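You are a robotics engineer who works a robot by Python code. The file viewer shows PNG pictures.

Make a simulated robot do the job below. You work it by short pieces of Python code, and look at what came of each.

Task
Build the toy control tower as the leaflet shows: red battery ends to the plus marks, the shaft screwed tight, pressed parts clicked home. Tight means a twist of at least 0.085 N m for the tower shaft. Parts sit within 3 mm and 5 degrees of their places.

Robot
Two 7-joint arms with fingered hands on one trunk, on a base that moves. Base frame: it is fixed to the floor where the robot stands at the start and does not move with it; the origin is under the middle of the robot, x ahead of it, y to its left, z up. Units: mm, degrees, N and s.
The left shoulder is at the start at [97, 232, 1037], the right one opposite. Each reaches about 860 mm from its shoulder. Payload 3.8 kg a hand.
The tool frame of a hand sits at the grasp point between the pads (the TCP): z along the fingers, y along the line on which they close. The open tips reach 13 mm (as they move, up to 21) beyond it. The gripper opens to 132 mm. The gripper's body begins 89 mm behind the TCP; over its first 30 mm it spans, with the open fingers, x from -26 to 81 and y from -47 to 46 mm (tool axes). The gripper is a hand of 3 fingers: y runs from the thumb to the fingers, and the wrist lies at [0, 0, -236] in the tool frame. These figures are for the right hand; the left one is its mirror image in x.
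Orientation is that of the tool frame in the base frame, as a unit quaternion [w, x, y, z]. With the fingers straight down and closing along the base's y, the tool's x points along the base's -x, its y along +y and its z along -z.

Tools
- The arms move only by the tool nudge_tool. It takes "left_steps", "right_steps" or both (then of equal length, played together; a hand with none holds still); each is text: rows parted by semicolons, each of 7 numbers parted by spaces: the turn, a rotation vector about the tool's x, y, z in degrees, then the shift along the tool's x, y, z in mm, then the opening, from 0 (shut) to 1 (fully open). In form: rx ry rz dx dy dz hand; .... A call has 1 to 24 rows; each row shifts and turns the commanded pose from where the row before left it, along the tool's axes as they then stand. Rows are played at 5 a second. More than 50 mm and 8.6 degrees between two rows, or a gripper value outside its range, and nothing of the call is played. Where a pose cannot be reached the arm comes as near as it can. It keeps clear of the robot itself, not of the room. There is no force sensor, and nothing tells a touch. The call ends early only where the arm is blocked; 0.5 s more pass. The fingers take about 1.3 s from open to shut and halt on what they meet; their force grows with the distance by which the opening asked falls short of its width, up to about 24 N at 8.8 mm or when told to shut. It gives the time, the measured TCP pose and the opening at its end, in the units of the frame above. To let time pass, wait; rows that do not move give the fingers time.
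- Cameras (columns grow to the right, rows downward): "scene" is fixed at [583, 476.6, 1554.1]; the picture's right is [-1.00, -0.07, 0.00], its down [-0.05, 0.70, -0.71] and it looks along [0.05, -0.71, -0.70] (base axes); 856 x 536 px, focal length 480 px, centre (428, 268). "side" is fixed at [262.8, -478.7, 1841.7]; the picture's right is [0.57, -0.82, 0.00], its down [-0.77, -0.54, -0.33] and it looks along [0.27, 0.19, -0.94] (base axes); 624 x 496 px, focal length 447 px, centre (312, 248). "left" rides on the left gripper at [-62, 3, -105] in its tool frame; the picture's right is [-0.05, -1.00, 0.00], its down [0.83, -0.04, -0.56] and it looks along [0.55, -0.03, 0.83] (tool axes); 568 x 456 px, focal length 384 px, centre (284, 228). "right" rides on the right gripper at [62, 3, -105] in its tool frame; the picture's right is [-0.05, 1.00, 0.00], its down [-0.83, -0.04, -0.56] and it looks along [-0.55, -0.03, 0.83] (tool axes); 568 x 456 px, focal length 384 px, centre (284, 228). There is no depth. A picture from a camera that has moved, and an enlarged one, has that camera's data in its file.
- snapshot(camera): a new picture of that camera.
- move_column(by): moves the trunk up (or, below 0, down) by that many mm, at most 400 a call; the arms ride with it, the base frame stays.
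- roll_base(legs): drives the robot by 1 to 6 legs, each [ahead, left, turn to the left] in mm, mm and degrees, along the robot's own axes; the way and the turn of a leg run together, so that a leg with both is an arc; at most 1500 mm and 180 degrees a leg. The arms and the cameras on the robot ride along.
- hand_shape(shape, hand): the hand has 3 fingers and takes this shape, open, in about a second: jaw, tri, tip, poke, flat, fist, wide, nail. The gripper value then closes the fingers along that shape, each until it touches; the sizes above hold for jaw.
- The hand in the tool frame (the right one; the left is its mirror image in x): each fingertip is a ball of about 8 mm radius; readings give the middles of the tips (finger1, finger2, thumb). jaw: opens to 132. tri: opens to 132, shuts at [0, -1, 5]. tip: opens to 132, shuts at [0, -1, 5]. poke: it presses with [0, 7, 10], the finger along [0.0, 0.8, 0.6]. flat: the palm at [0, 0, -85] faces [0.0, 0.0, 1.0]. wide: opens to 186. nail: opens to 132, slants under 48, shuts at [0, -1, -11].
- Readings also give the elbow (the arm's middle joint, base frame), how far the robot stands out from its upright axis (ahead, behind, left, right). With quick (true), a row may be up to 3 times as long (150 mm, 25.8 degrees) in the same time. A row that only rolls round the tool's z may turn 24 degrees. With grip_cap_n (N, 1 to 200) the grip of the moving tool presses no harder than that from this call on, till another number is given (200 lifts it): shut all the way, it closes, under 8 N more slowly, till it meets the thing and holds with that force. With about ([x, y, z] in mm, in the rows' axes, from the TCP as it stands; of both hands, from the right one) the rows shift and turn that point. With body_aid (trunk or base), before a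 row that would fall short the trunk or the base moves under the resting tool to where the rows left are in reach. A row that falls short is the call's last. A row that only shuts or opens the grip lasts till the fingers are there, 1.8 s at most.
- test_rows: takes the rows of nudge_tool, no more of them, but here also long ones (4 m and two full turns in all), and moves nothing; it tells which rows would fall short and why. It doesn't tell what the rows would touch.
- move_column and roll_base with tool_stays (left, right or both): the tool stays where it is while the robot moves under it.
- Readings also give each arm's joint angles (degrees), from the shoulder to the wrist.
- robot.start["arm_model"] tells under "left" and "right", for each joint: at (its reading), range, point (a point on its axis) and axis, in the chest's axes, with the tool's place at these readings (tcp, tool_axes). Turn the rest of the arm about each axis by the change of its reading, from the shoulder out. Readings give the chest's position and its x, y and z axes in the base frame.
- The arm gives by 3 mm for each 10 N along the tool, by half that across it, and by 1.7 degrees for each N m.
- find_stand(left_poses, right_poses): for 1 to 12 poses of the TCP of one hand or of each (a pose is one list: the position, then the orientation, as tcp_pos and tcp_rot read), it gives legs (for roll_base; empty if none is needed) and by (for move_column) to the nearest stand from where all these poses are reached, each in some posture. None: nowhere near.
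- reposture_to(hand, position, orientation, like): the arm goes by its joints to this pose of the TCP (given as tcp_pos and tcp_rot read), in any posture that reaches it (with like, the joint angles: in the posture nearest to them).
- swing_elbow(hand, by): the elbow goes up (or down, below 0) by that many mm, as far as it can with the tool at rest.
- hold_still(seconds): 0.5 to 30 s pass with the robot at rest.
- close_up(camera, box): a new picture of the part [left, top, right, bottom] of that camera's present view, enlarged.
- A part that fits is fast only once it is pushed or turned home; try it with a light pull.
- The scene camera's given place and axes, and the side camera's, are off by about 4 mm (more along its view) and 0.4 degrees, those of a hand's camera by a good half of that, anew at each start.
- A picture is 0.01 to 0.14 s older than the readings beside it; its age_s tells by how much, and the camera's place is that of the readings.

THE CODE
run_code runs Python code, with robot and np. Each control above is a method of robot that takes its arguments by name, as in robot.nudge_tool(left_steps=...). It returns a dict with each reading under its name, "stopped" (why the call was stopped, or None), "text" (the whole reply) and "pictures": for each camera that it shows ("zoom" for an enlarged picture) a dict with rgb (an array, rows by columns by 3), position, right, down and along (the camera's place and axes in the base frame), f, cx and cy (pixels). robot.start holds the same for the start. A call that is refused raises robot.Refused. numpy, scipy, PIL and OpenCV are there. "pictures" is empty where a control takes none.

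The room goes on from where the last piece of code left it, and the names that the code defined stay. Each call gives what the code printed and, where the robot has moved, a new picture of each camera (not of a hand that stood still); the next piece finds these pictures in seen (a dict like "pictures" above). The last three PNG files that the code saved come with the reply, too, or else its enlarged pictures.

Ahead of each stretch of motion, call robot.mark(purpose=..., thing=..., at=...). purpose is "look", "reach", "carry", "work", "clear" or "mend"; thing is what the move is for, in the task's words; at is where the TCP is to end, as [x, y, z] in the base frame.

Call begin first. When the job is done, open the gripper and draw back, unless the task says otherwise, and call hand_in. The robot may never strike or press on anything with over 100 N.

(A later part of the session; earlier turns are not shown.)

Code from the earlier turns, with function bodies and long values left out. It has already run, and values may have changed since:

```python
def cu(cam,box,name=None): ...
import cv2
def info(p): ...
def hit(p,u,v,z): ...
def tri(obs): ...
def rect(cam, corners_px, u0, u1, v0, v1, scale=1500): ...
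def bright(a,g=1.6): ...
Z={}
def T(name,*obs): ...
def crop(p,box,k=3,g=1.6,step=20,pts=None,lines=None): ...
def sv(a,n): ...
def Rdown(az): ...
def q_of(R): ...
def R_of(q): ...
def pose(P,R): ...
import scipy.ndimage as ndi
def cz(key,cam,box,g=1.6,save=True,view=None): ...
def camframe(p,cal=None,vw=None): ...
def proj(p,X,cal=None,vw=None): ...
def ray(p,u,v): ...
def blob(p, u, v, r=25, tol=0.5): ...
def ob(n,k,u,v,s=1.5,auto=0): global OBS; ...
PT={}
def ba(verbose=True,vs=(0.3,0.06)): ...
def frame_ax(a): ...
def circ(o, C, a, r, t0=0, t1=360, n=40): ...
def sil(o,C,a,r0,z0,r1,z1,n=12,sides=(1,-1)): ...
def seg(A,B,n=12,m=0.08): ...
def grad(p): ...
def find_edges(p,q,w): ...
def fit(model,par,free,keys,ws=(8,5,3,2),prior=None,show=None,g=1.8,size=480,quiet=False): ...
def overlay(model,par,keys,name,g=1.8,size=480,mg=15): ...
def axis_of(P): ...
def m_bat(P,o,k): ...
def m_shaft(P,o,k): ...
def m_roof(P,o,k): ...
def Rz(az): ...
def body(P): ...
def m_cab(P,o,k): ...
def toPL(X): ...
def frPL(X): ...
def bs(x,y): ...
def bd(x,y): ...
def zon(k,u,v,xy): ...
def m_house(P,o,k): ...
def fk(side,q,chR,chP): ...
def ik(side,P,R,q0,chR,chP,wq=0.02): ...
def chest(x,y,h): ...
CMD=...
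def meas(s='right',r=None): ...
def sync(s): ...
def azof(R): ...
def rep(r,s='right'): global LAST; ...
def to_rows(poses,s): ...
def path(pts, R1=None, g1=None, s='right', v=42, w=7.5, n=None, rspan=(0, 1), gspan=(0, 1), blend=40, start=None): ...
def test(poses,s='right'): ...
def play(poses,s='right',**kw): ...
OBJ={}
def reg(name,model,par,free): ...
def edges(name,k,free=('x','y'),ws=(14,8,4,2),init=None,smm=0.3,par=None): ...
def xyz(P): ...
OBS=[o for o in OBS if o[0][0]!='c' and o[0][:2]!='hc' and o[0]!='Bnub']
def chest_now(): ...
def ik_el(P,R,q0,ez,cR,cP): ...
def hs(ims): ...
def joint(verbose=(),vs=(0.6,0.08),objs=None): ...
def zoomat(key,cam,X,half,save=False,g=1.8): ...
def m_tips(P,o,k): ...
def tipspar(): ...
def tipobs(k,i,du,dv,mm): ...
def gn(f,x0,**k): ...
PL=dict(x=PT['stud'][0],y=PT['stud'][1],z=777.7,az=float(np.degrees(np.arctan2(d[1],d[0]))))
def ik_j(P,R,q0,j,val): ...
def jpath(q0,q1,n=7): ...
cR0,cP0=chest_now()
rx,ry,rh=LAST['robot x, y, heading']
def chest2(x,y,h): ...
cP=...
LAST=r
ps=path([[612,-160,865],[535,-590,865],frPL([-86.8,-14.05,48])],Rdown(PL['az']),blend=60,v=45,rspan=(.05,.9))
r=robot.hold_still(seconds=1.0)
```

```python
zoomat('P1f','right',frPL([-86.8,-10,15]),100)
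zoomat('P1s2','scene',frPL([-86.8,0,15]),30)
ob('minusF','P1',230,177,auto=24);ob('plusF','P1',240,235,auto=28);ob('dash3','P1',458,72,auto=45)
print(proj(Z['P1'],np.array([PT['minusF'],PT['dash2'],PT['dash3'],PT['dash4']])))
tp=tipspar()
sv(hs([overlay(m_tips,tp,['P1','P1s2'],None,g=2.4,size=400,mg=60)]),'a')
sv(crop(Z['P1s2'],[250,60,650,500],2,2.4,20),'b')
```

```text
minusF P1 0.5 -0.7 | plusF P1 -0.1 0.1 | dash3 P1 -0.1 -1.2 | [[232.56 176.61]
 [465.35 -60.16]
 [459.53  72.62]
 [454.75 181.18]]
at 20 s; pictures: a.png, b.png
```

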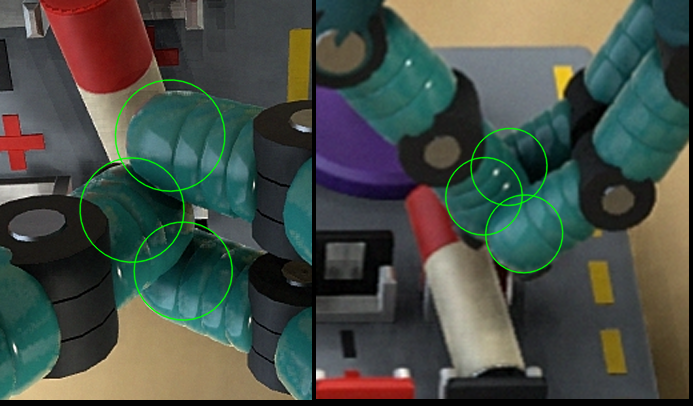

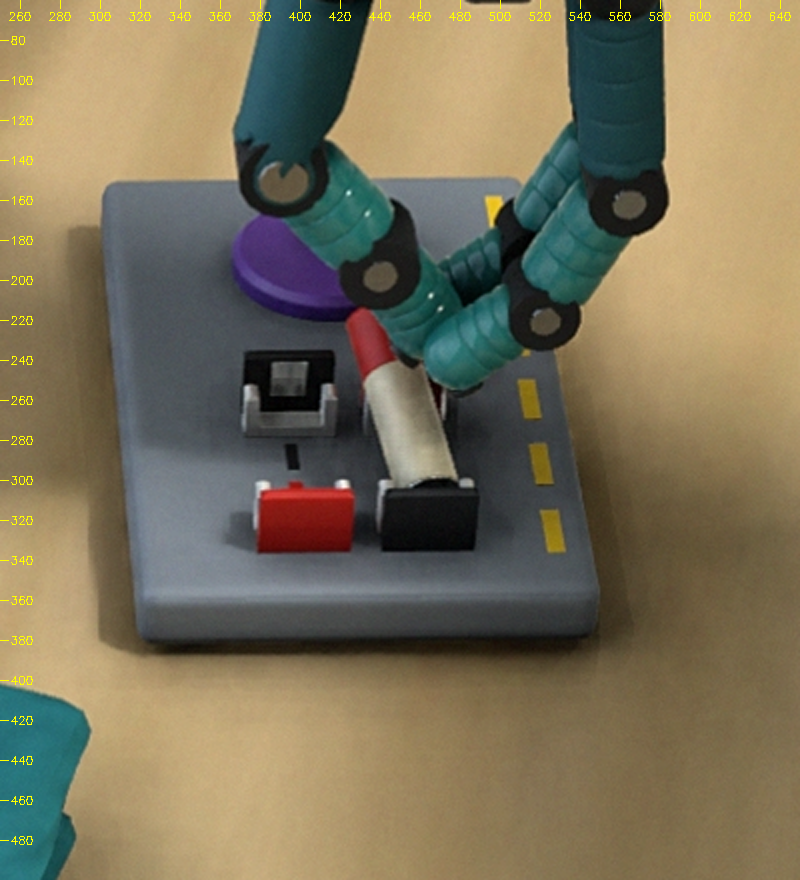

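```python
joint(verbose=['stud','dash0','dash5','minusF','plusF','plusN'],objs=[])
def setPL():
    d=PT['dash0']-PT['dash5'];PL.update(x=PT['stud'][0],y=PT['stud'][1],z=float(np.mean([PT[n][2] for n in('minusF','plusN','dash3')]))-0.15,az=float(np.degrees(np.arctan2(d[1],d[0]))));print(PL)
setPL()
def fingermask(p):
    a=cv2.GaussianBlur(p['rgb'].astype(np.float32),(0,0),1.5);r,g,b=a[...,0],a[...,1],a[...,2]
    teal=(g>1.25*r+2)&(b>1.2*r+2)&(abs(b-g)<0.3*g)
    p['mask']=~ndi.binary_dilation(ndi.binary_opening(teal,iterations=2),iterations=4)
for k in('P1','P1s2'): fingermask(Z[k])
X=tri([(Z['P1'],288,112),(Z['P1s2'],431,226)]);print(X,toPL(X[0]))
Y=frPL([-110,-14,12]);d=X[0]-Y;print(np.linalg.norm(d));d/=np.linalg.norm(d);C=X[0]-d*25.5
BB=dict(OBJ['B']['par'],x=C[0],y=C[1],z=C[2],az=np.degrees(np.arctan2(d[1],d[0])),el=np.degrees(np.arcsin(d[2])))
def m_bat2(P,o,k):
    az,el=np.radians(P['az']),np.radians(P.get('el',0));a=np.array([np.cos(az)*np.cos(el),np.sin(az)*np.cos(el),np.sin(el)]);C=xyz(P);r=P['r'];h=P['L']/2
    ls=sil(o,C,a,r,-h+2,r,h-2,24)+[circ(o,C+a*P['b'],a,r,-75,75,20)]
    if Z[k]['cam']=='scene': sgn=np.sign(np.sin(az))
    else: sgn=P.get('face',1)
    if sgn>0: ls+=[circ(o,C+a*(h-.3),a,r-.2,110,250,14),circ(o,C-a*h,a,r-.1,-70,70,14)]
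    else: ls+=[circ(o,C+a*(h-.3),a,r-.2,-70,70,14),circ(o,C-a*h,a,r-.1,-70,70,14)]
    return ls
BB=fit(m_bat2,BB,['x','y','z','az','el'],['P1','P1s2'],ws=(12,8,5,3,2),show='a',g=2.4)
def batends(P):
    az,el=np.radians(P['az']),np.radians(P.get('el',0));a=np.array([np.cos(az)*np.cos(el),np.sin(az)*np.cos(el),np.sin(el)]);C=xyz(P);return C-a*24.45,C,C+a*24.45
print(toPL(np.array(batends(BB))),BB['az']-PL['az'])
P,R=meas();print(toPL(P+np.array(LAST['right_fingertips'])@R.T))
```

```text
bad sets (mm): {}
cost 47.9
scene [-1.04 -2.54  4.2   0.18 -0.03  0.02] [1.1  1.18 0.98 0.07 0.06 0.07]
side [-1.7  -0.02 -3.73 -0.14  0.04 -0.01] [1.3  1.43 1.18 0.07 0.06 0.06]
right [ 0.41  1.86 -1.58 -0.1  -0.14  0.04] [0.39 0.45 0.7  0.07 0.06 0.07]
views [[-0.6, -0.1, 0.1], [0.2, 0.3, 0.2], [0.1, 0.0, 0.1], [-1.5, -0.3, -0.8], [-0.1, -0.2, -0.5], [0.1, 0.1, 0.1]]
  res lf2 lf_sc [2.95 0.81]
stud [ 544.66 -720.03  795.74]
dash0 [ 503.5  -745.52  777.78]
dash5 [ 492.66 -615.72  777.99]
minusF [ 552.04 -640.99  777.93]
plusF [ 550.66 -624.87  778.25]
plusN [ 524.1  -643.34  777.9 ]
{'x': np.float64(544.6571904606121), 'y': np.float64(-720.0255249228911), 'z': 777.7322311469691, 'az': -85.22606660294383}
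(array([ 536.21, -662.25,  798.09]), [1.2, 1.2]) [-58.28  -3.61  20.36]
53.4081807103195
{'x': 527.79, 'y': -641.28, 'z': 792.88, 'az': -73.18, 'el': 22.17} sd [0.06 0.12 0.12 0.32 0.64] med 0.22 n 114
[[-102.02  -14.98    5.92]
 [ -79.88  -10.25   15.15]
 [ -57.74   -5.52   24.38]] 12.049962065808629
[[-75.85 -18.2   42.93]
 [-99.86 -19.2   42.3 ]
 [-87.55 -11.8   43.47]]
at 20 s; pictures: a.png
```

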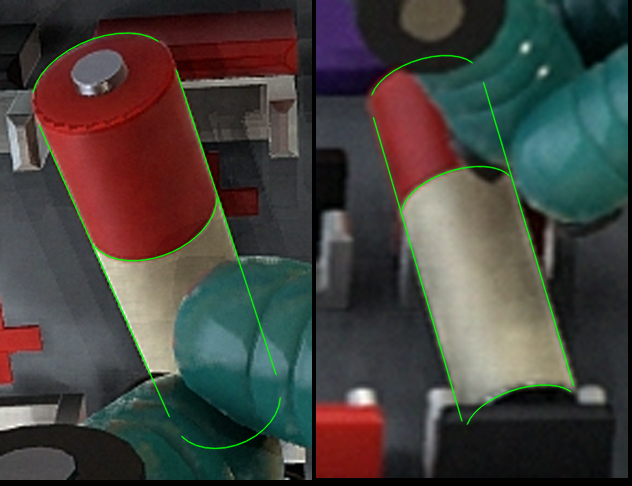

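```python
robot.mark(purpose='mend',thing='battery that slipped and lies askew in its bay',at=xyz(BB).tolist())
r=robot.hand_shape(shape='nail',hand='right');CMD['right']['g']=1.0;rep(r)
zoomat('P2','right',frPL([-86.8,0,15]),55,True,2.2);zoomat('P2s','scene',frPL([-86.8,0,45]),70,True,2.4)
```

```text
t 21.0 stop None | P [ 521.7 -633.8  824.2] az -85.2 err [-1.37  0.8  -1.5 ] rot [0.16 0.01 0.04] gap 131.0
   q [94.2, 134.6, -88.5, 100.2, -66.0, 70.1, -22.6] elbow [260.9, -521.7, 1147.2] tips [[11.9, 64.7, 8.1], [-11.2, 65.1, 7.9], [-0.2, -68.7, 6.8]]
at 21 s; pictures: scene, right, side, P2.png, P2s.png
```

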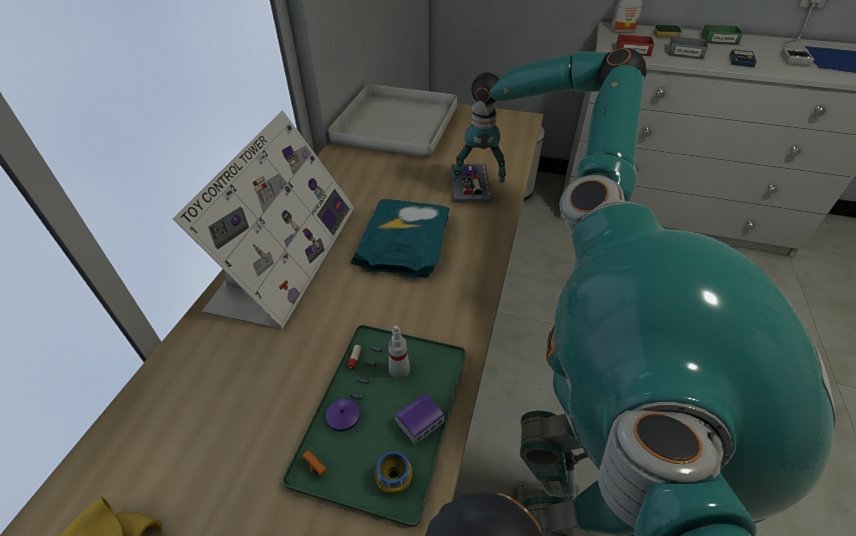

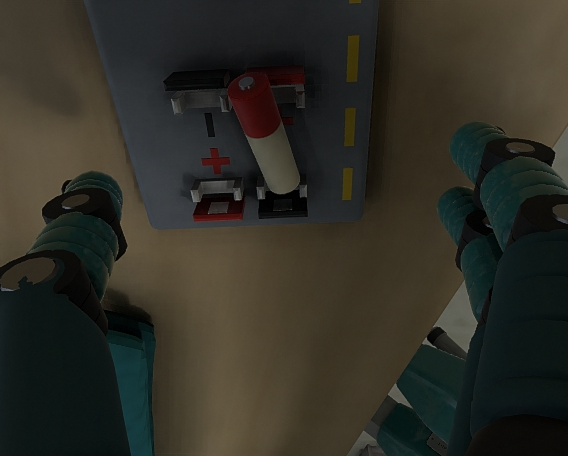

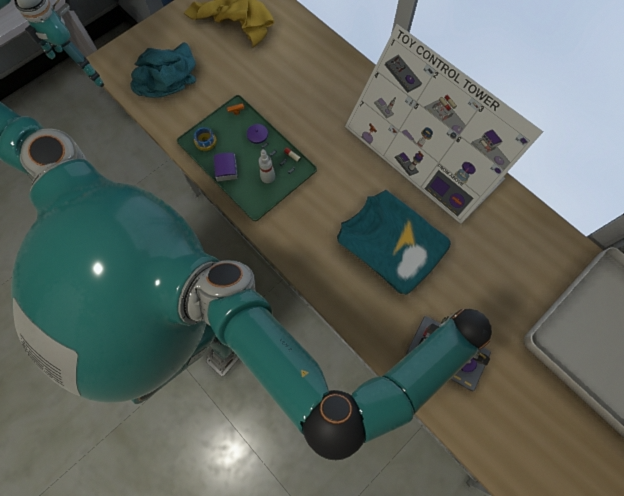

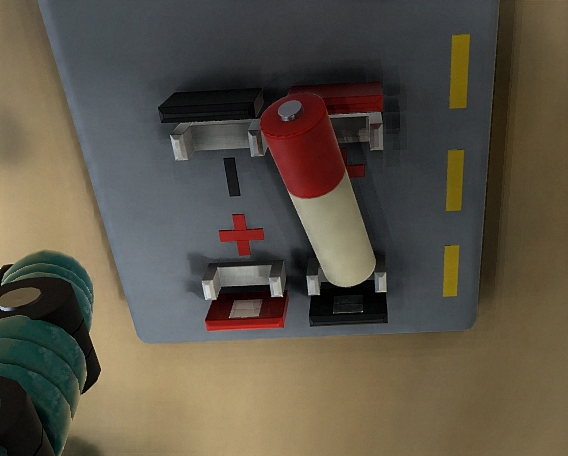

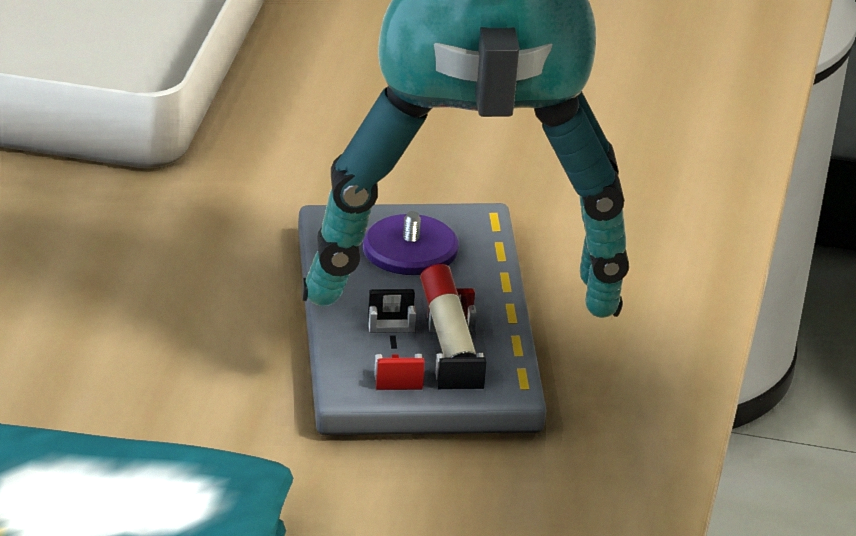

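```python
OBS=[o for o in OBS if o[1]!='P1']
for n,uv,r_ in [('minusF',(232,177),24),('plusF',(241,235),28),('dash3',(459,72),45),('dash4',(455,180),38),('dash5',(451,271),32)]: ob(n,'P2',*uv,auto=r_)
joint(verbose=['stud','dash0','dash5','minusF','plusF','plusN'],objs=[]);setPL()
zoomat('P2s2','scene',frPL([-86.8,0,15]),30);zoomat('P2b','right',frPL([-86.8,0,10]),36)
BB=fit(m_bat2,BB,['x','y','z','az','el'],['P2b','P2s2'],ws=(12,8,5,3,2),show='a',g=2.4)
print(toPL(np.array(batends(BB))),BB['az']-PL['az'])
def box(x0,x1,y0,y1,z0,z1):
    c=np.array([[x0,y0],[x1,y0],[x1,y1],[x0,y1],[x0,y0]]);return [np.c_[c,np.full(5,z)] for z in(z0,z1)]+[np.array([[*p,z0],[*p,z1]]) for p in c[:4]]
def m_holder(P,o,k):
    ls=[]
    for sy in(-1,1):
        for sx in(-1,1):
            ls+=box(-86.8+sx*26.3,-86.8+sx*29.2,sy*14.05-10.5,sy*14.05+10.5,0,15)
            for s2 in(-1,1): ls+=box(-86.8+sx*16.5,-86.8+sx*21.3,sy*14.05+s2*7.4,sy*14.05+s2*10.6,0,11.7)
    return [frPL(l) for l in ls]
sv(overlay(m_holder,{},['P2b'],None,g=2.4,size=760),'b')
```

```text
minusF P2 0.1 -0.6 | plusF P2 0.6 -0.1 | dash3 P2 0.5 -1.3 | dash4 P2 -0.2 0.1 | dash5 P2 -0.0 -0.2 | bad sets (mm): {}
cost 47.9
scene [-1.02 -2.54  4.21  0.18 -0.03  0.02] [1.09 1.16 0.98 0.07 0.06 0.07]
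side [-1.69 -0.02 -3.73 -0.14  0.04 -0.01] [1.3  1.43 1.18 0.07 0.06 0.06]
right [ 0.41  1.86 -1.58 -0.1  -0.14  0.04] [0.39 0.45 0.69 0.07 0.06 0.07]
views [[-0.6, -0.1, 0.1], [0.2, 0.3, 0.2], [0.1, 0.0, 0.1], [-1.5, -0.3, -0.8], [-0.1, -0.2, -0.5], [0.1, 0.1, 0.1]]
  res lf2 lf_sc [2.95 0.81]
stud [ 544.68 -720.02  795.74]
dash0 [ 503.52 -745.52  777.78]
dash5 [ 492.67 -615.72  777.98]
minusF [ 552.06 -640.96  777.95]
plusF [ 550.68 -624.88  778.18]
plusN [ 524.12 -643.33  777.89]
{'x': np.float64(544.6758766846981), 'y': np.float64(-720.0226716661895), 'z': 777.7398520704489, 'az': -85.22527828609749}
{'x': 527.73, 'y': -641.13, 'z': 793.1, 'az': -73.15, 'el': 21.31} sd [0.03 0.04 0.09 0.11 0.17] med 0.15 n 165
[[-102.3   -15.09    6.48]
 [ -80.03  -10.32   15.36]
 [ -57.76   -5.56   24.25]] 12.078176796652585
at 21 s; pictures: a.png, b.png
```

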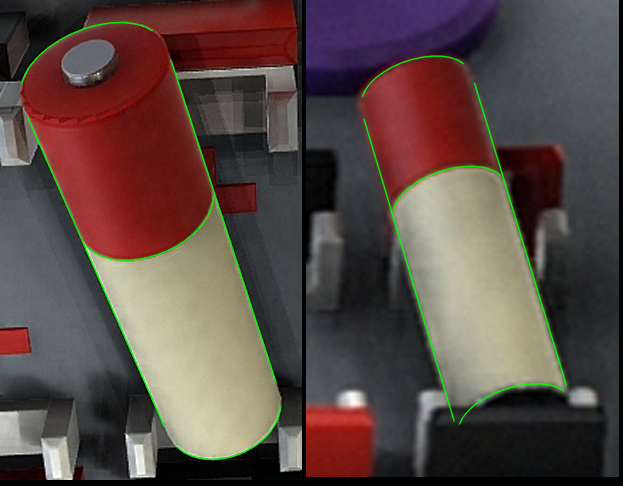

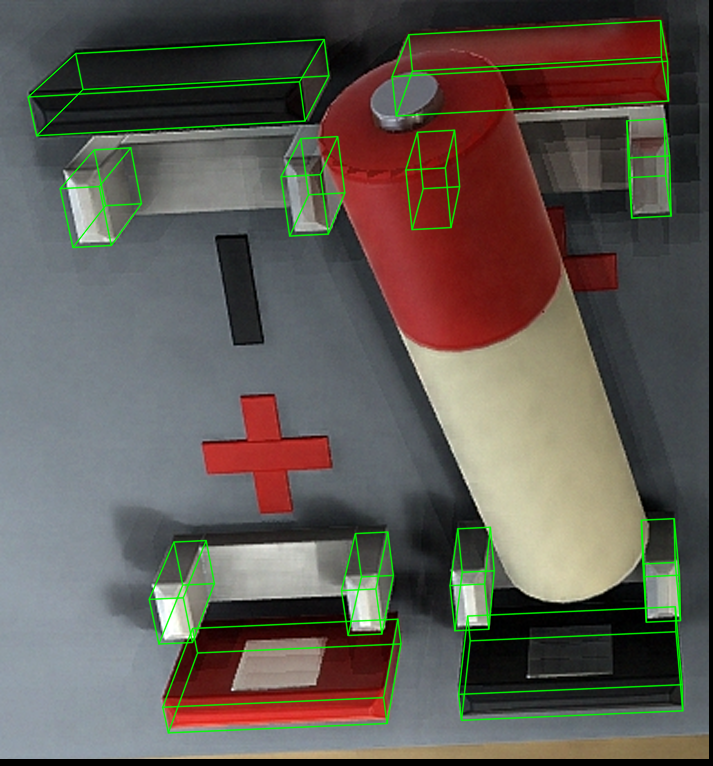

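```python
def Rbat(P):
    az,el=np.radians(P['az']),np.radians(P.get('el',0));x=np.array([np.cos(az)*np.cos(el),np.sin(az)*np.cos(el),np.sin(el)])
    y=np.cross([0,0,-1.],x);y/=np.linalg.norm(y);return np.stack([x,y,np.cross(x,y)],1)
R=Rbat(BB);P=xyz(BB)+R@[0,1,-20]
ps=path([P],R,g1=0.19,n=6,gspan=(0,.9));ps+=[ps[-1]]*2
if test(ps):
    r=play(ps,grip_cap_n=5)
    zoomat('P3','right',CMD['right']['P']+R@[0,0,5],45,True,2.2);zoomat('P3s','scene',frPL([-86.8,-10,35]),40,True,2.4);zoomat('P3d','side',frPL([-86.8,-10,35]),40,True,2.0)
```

```text
8 rows: every row is in reach
right fingertips at the last pose, as now bent (base frame): [[466.0, -666.0, 807.0], [460.0, -645.0, 798.0], [591.0, -616.0, 804.0]]
t 23.1 stop None | P [ 524.1 -634.2  810. ] az -73.2 err [-0.56  0.26 -1.73] rot [ 0.08 -0.13 -0.03] gap 40.8
   q [89.2, 139.7, -88.6, 120.7, -95.7, 54.6, -7.3] elbow [240.9, -505.7, 1168.8] tips [[11.5, 21.3, -10.4], [-12.5, 22.5, -10.0], [0.3, -29.5, -11.9]]
at 23 s; pictures: scene, right, side, P3.png, P3s.png, P3d.png
```

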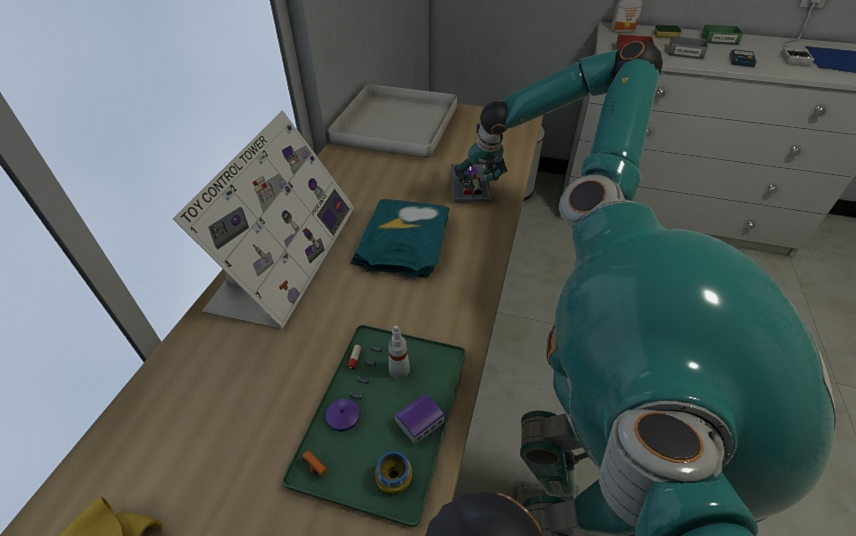

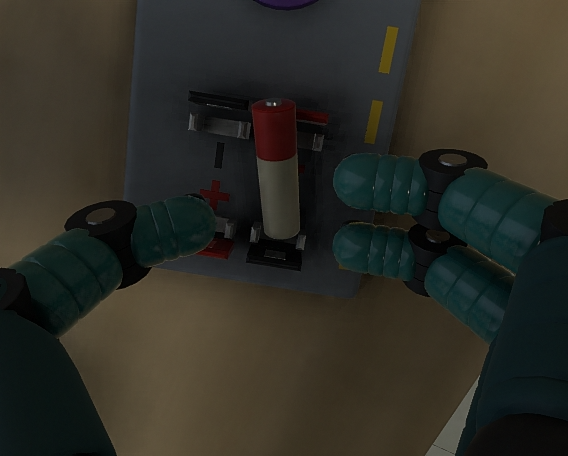

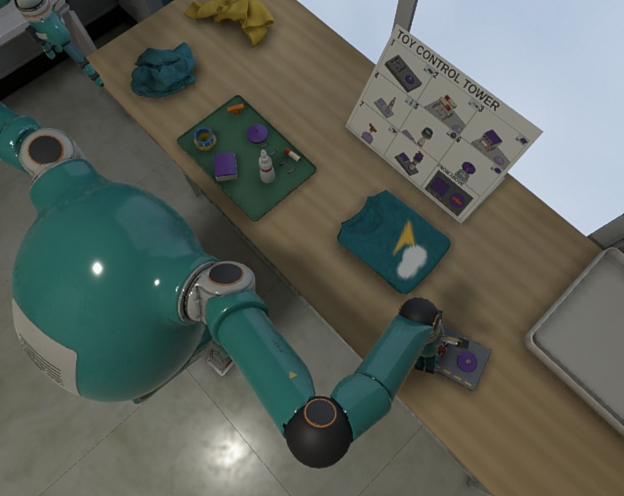

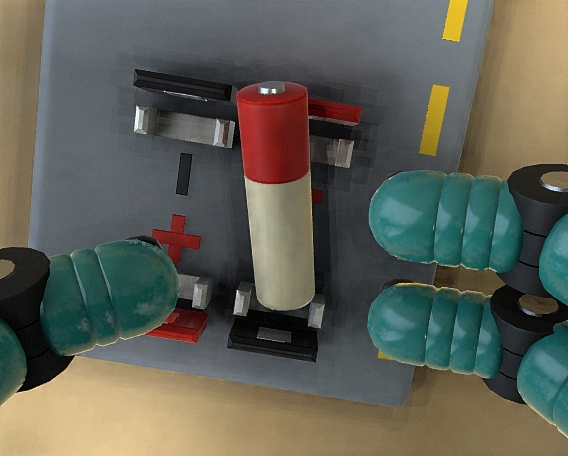

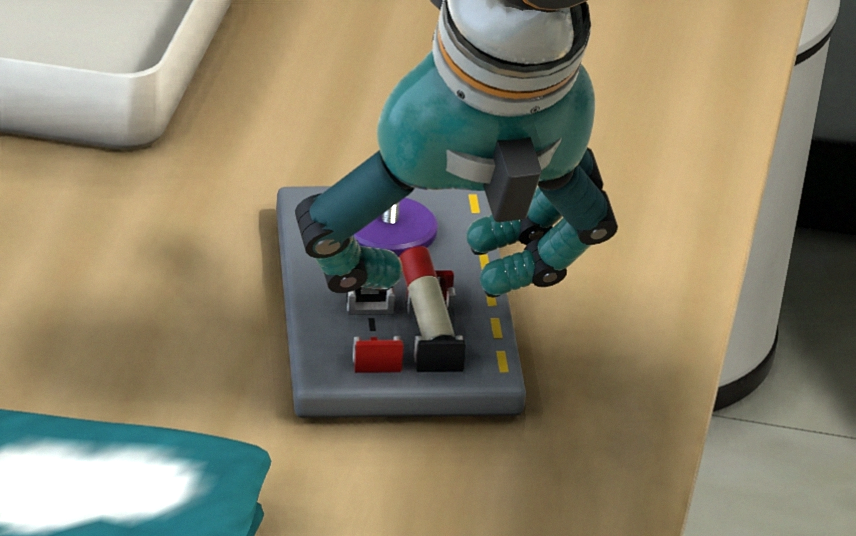

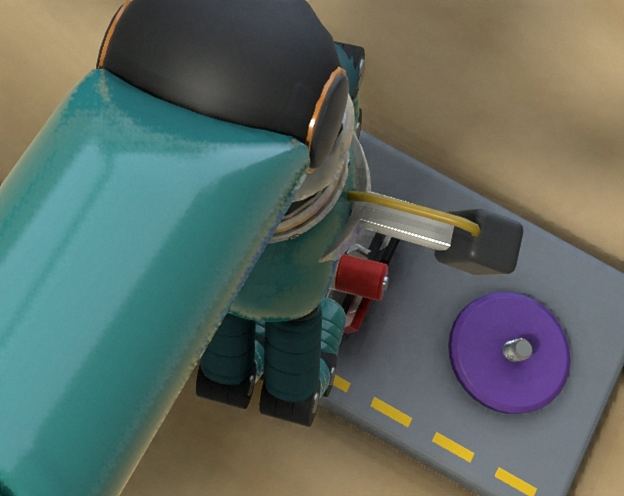

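```python
MOUNT=[]
def mount_note(k):
    P,R=meas();m=R.T@(np.array(Z[k]['position'])-P);MOUNT.append(m);return m
print(mount_note('P3'))
b3=fit(m_bat2,BB,['x','y','z'],['P3'],ws=(8,4,2),prior=dict(x=2,y=2,z=2));print(xyz(b3)-xyz(BB))
err=meas()[0]-CMD['right']['P']
R=Rbat(BB);P=xyz(BB)+R@[-1.5,2,10.0]-np.array([-0.8,0.5,-1.6])
ps=path([P],R,n=6);ps+=[ps[-1]]
r=play(ps)
zoomat('P4','right',xyz(BB),38,True,2.2);zoomat('P4s','scene',frPL([-86.8,-10,25]),30,True,2.4)
P_,R_=meas();print((P_+np.array(LAST['right_fingertips'])@R_.T-xyz(BB))@R)
```

```text
[  60.32    3.1  -104.76]
{'x': 527.73, 'y': -639.92, 'z': 793.5} sd [0.04 0.04 0.27] med 0.2 n 93
[0.   1.21 0.39]
t 24.9 stop None | P [ 527.5 -642.7  784.8] az -73.2 err [ 0.24  1.65 -0.04] rot [ 0.08 -0.13 -0.03] gap 24.2
   q [87.6, 136.6, -91.9, 118.4, -98.4, 50.3, -5.5] elbow [255.2, -513.7, 1164.6] tips [[12.3, 19.9, -11.3], [-12.1, 19.7, -11.7], [0.2, -22.2, -11.4]]
[[ 10.6   20.62  -2.99]
 [-13.8   20.38  -3.41]
 [ -1.44 -21.5   -3.19]]
at 25 s; pictures: scene, right, side, P4.png, P4s.png
```

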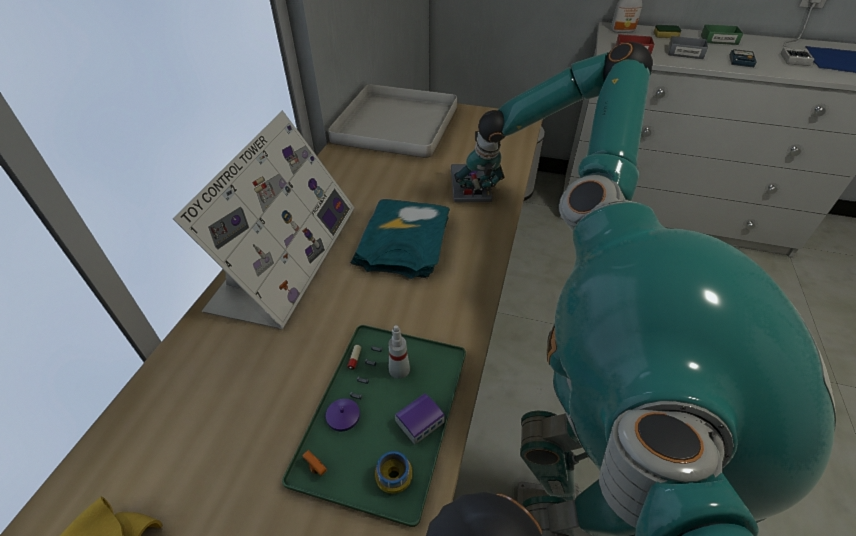

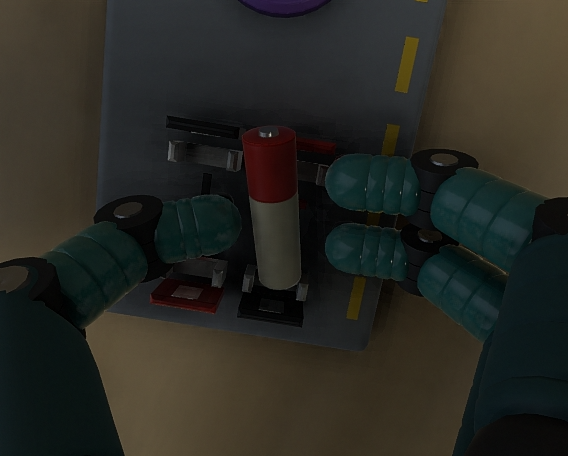

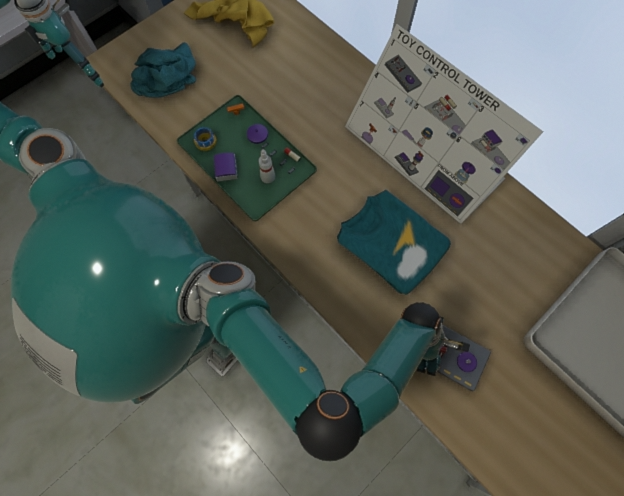

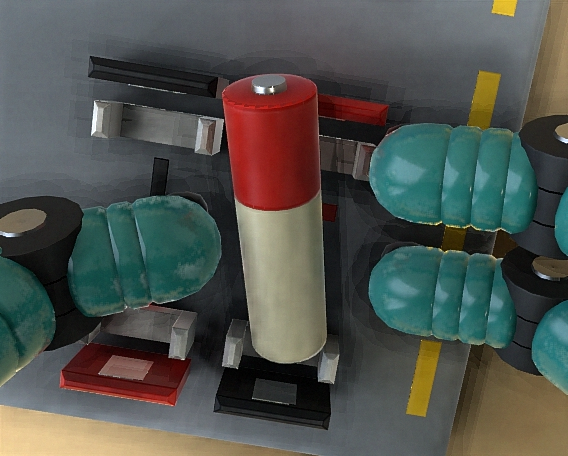

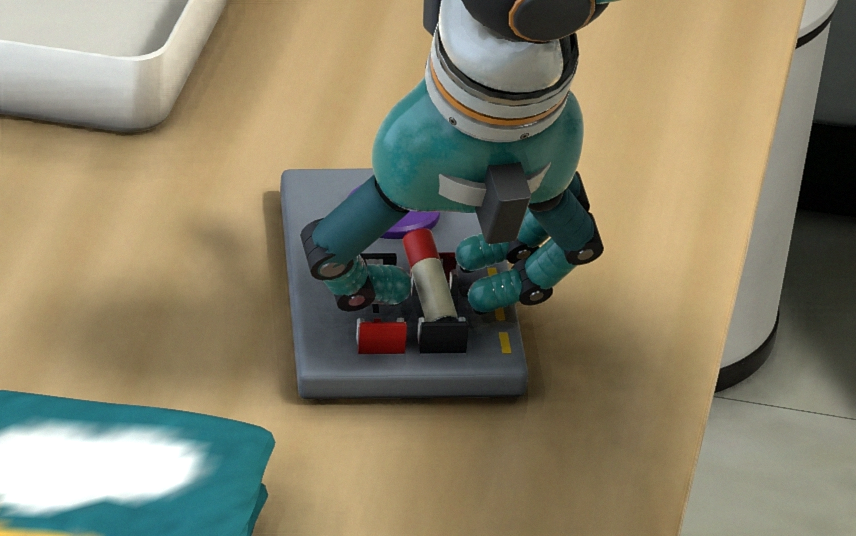

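```python
print(mount_note('P4'))
b4=fit(m_bat2,BB,['x','y','z'],['P4'],ws=(16,8,4,2),prior=dict(x=2,y=2,z=2));print((xyz(b4)-xyz(BB))@R)
def both(P,o,k): return m_tips(tipspar(),o,k)+m_bat2(BB,o,k)
sv(overlay(both,{},['P4','P4s'],None,g=2.4,size=520),'a')
```

```text
[  62.07    3.83 -103.54]
{'x': 528.49, 'y': -641.15, 'z': 793.41} sd [0.03 0.04 0.17] med 0.18 n 87
[ 0.34 -0.73 -0.2 ]
at 25 s; pictures: a.png
```

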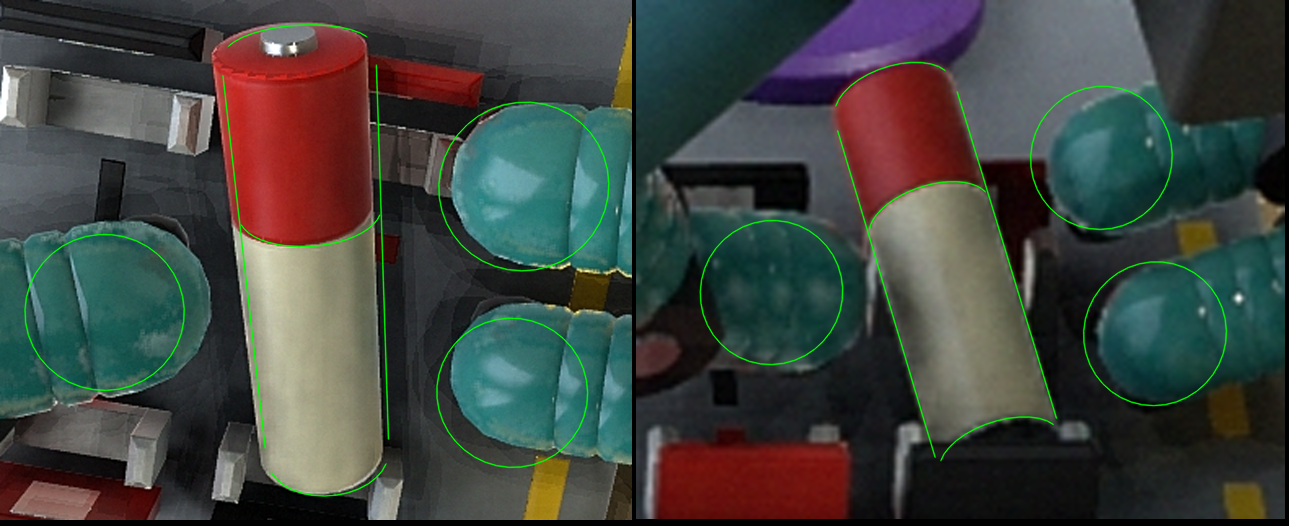

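```python
P=CMD['right']['P']+R@[0,-2.5,1.8]
ps=path([P],R,n=2)+[(P,R,0.0),(P,R,0.0),(P,R,0.0)]
r=play(ps,grip_cap_n=5)
zoomat('P5','right',xyz(BB),38,True,2.2)
```

```text
t 26.8 stop None | P [ 529.5 -643.9  781.7] az -73.2 err [-0.34  0.35 -1.46] rot [ 0.15 -0.04 -0.04] gap 16.3
   q [87.5, 136.0, -91.9, 118.1, -98.6, 50.4, -5.0] elbow [259.3, -515.7, 1165.1] tips [[11.9, 20.1, -12.1], [-12.2, 12.0, -10.5], [0.1, -14.7, -12.8]]
at 27 s; pictures: scene, right, side, P5.png
```

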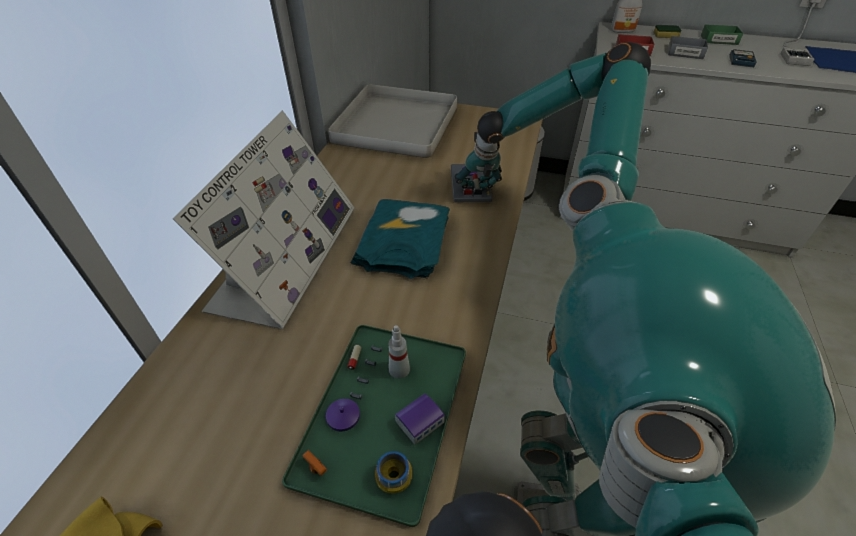

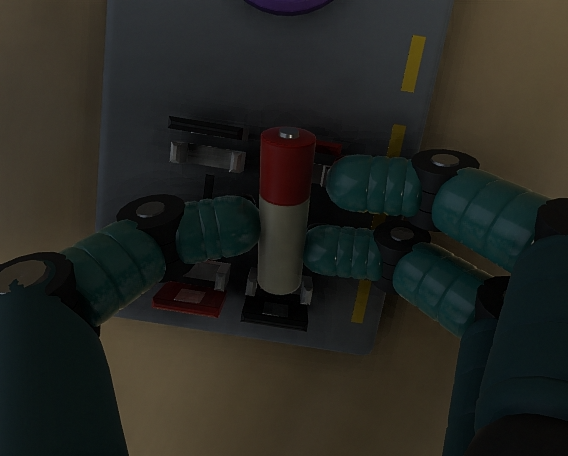

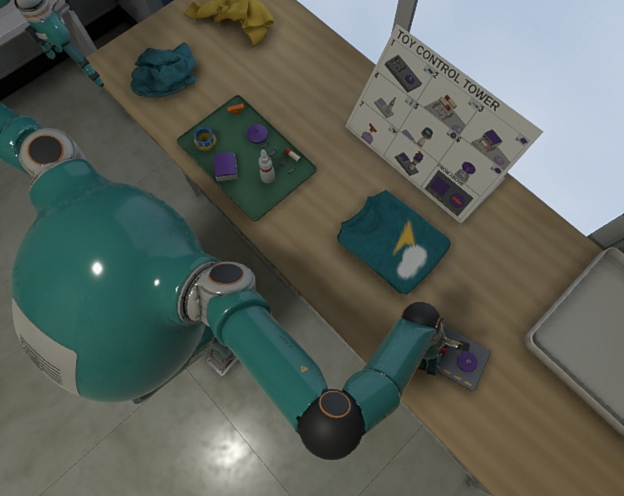

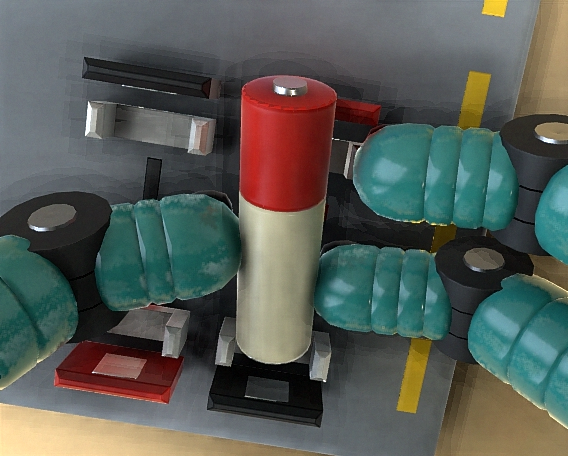

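```python
P=CMD['right']['P']+[0,0,2.5]
ps=path([P],R,n=2)+[(P,R,0.0)]*3
r=play(ps)
zoomat('P6','right',xyz(BB),38,True,2.2);zoomat('P6s','scene',frPL([-86.8,-10,25]),30,True,2.4)
```

```text
t 28.2 stop None | P [ 527.9 -644.3  784.4] az -73.2 err [-1.94 -0.05 -1.26] rot [ 0.08 -0.13 -0.03] gap 13.3
   q [87.6, 136.2, -91.6, 117.9, -98.2, 50.5, -5.6] elbow [255.8, -515.2, 1165.7] tips [[11.7, 16.8, -11.7], [-12.2, 12.0, -10.5], [0.3, -15.1, -11.8]]
at 28 s; pictures: scene, side, P6.png, P6s.png
```

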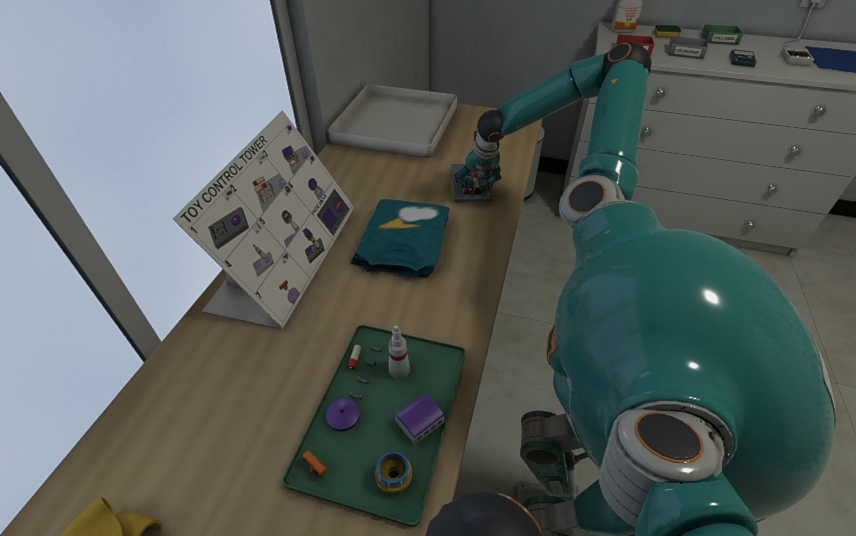

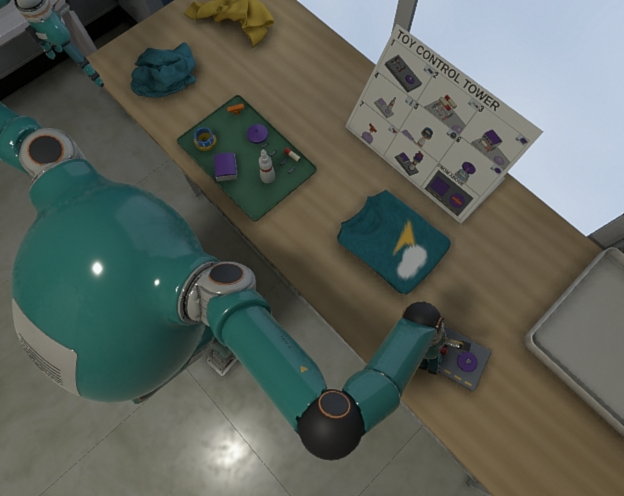

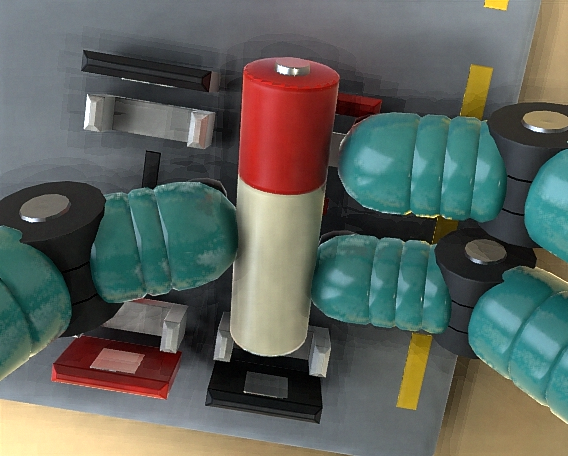

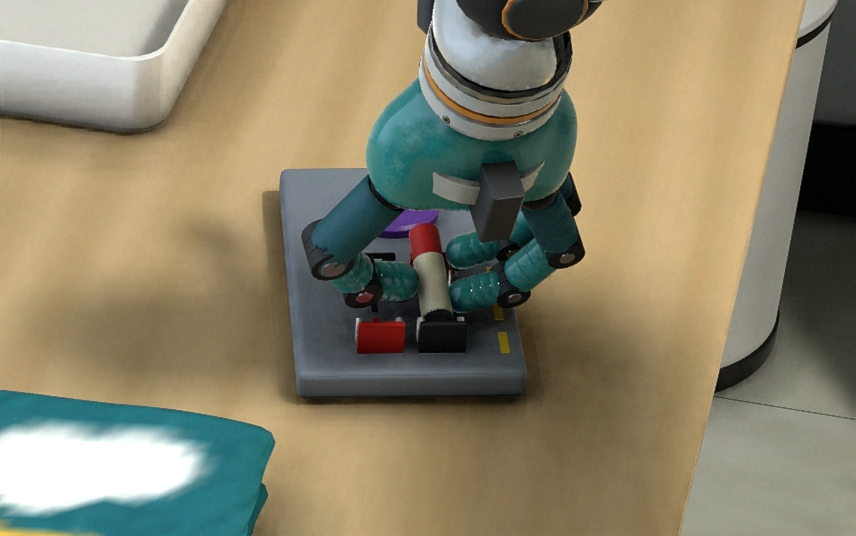

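```python
for k in('P6','P6s'): fingermask(Z[k])
b6=fit(m_bat2,dict(BB,z=BB['z']+2.5,az=BB['az']-6,x=BB['x']-1),['x','y','z','az','el'],['P6','P6s'],ws=(16,8,4,2),show='a')
print(toPL(np.array(batends(b6))))
def move_obj(C0,R0,pts,R1,**k):
    # path for a held thing (centre C0, axes R0) -> poses of the commanded TCP
    Pc,Rc=CMD['right']['P'],CMD['right']['R'];off=R0.T@(Pc-C0);Rr=R0.T@Rc
    return [(p+r@off,r@Rr,g) for p,r,g in path(pts,R1,start=(np.array(C0,float),R0,CMD['right']['g']),**k)]
ps=move_obj(xyz(b6),Rbat(b6),[frPL([-81,-12,31]),frPL([-87.4,-14.05,29])],Rbat(dict(az=PL['az'])),n=9,rspan=(.2,1),blend=6)
ps+=[ps[-1]]
if test(ps):
    r=play(ps)
    zoomat('P7','right',frPL([-86.8,-14,18]),42,True,2.2);zoomat('P7s','scene',frPL([-86.8,-10,25]),30,True,2.4)
```

```text
{'x': 528.92, 'y': -640.94, 'z': 795.92, 'az': -81.37, 'el': 20.77} sd [0.04 0.1  0.19 0.14 0.53] med 0.29 n 76
[[-102.93  -10.65    9.51]
 [ -80.12   -9.12   18.18]
 [ -57.31   -7.58   26.85]]
10 rows: every row is in reach
right fingertips at the last pose, as now bent (base frame): [[509.0, -649.0, 806.0], [508.0, -624.0, 805.0], [537.0, -630.0, 807.0]]
t 30.3 stop None | P [ 522.9 -632.8  794.8] az -77.3 err [-0.88  0.82 -1.14] rot [ 0.26 -0.08  0.31] gap 12.5
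   q [95.1, 134.3, -94.7, 101.7, -66.2, 61.9, -31.4] elbow [260.0, -522.1, 1149.9] tips [[12.9, 17.2, -10.8], [-11.6, 11.1, -10.8], [0.3, -15.1, -11.8]]
at 30 s; pictures: scene, right, side, a.png, P7.png, P7s.png
```

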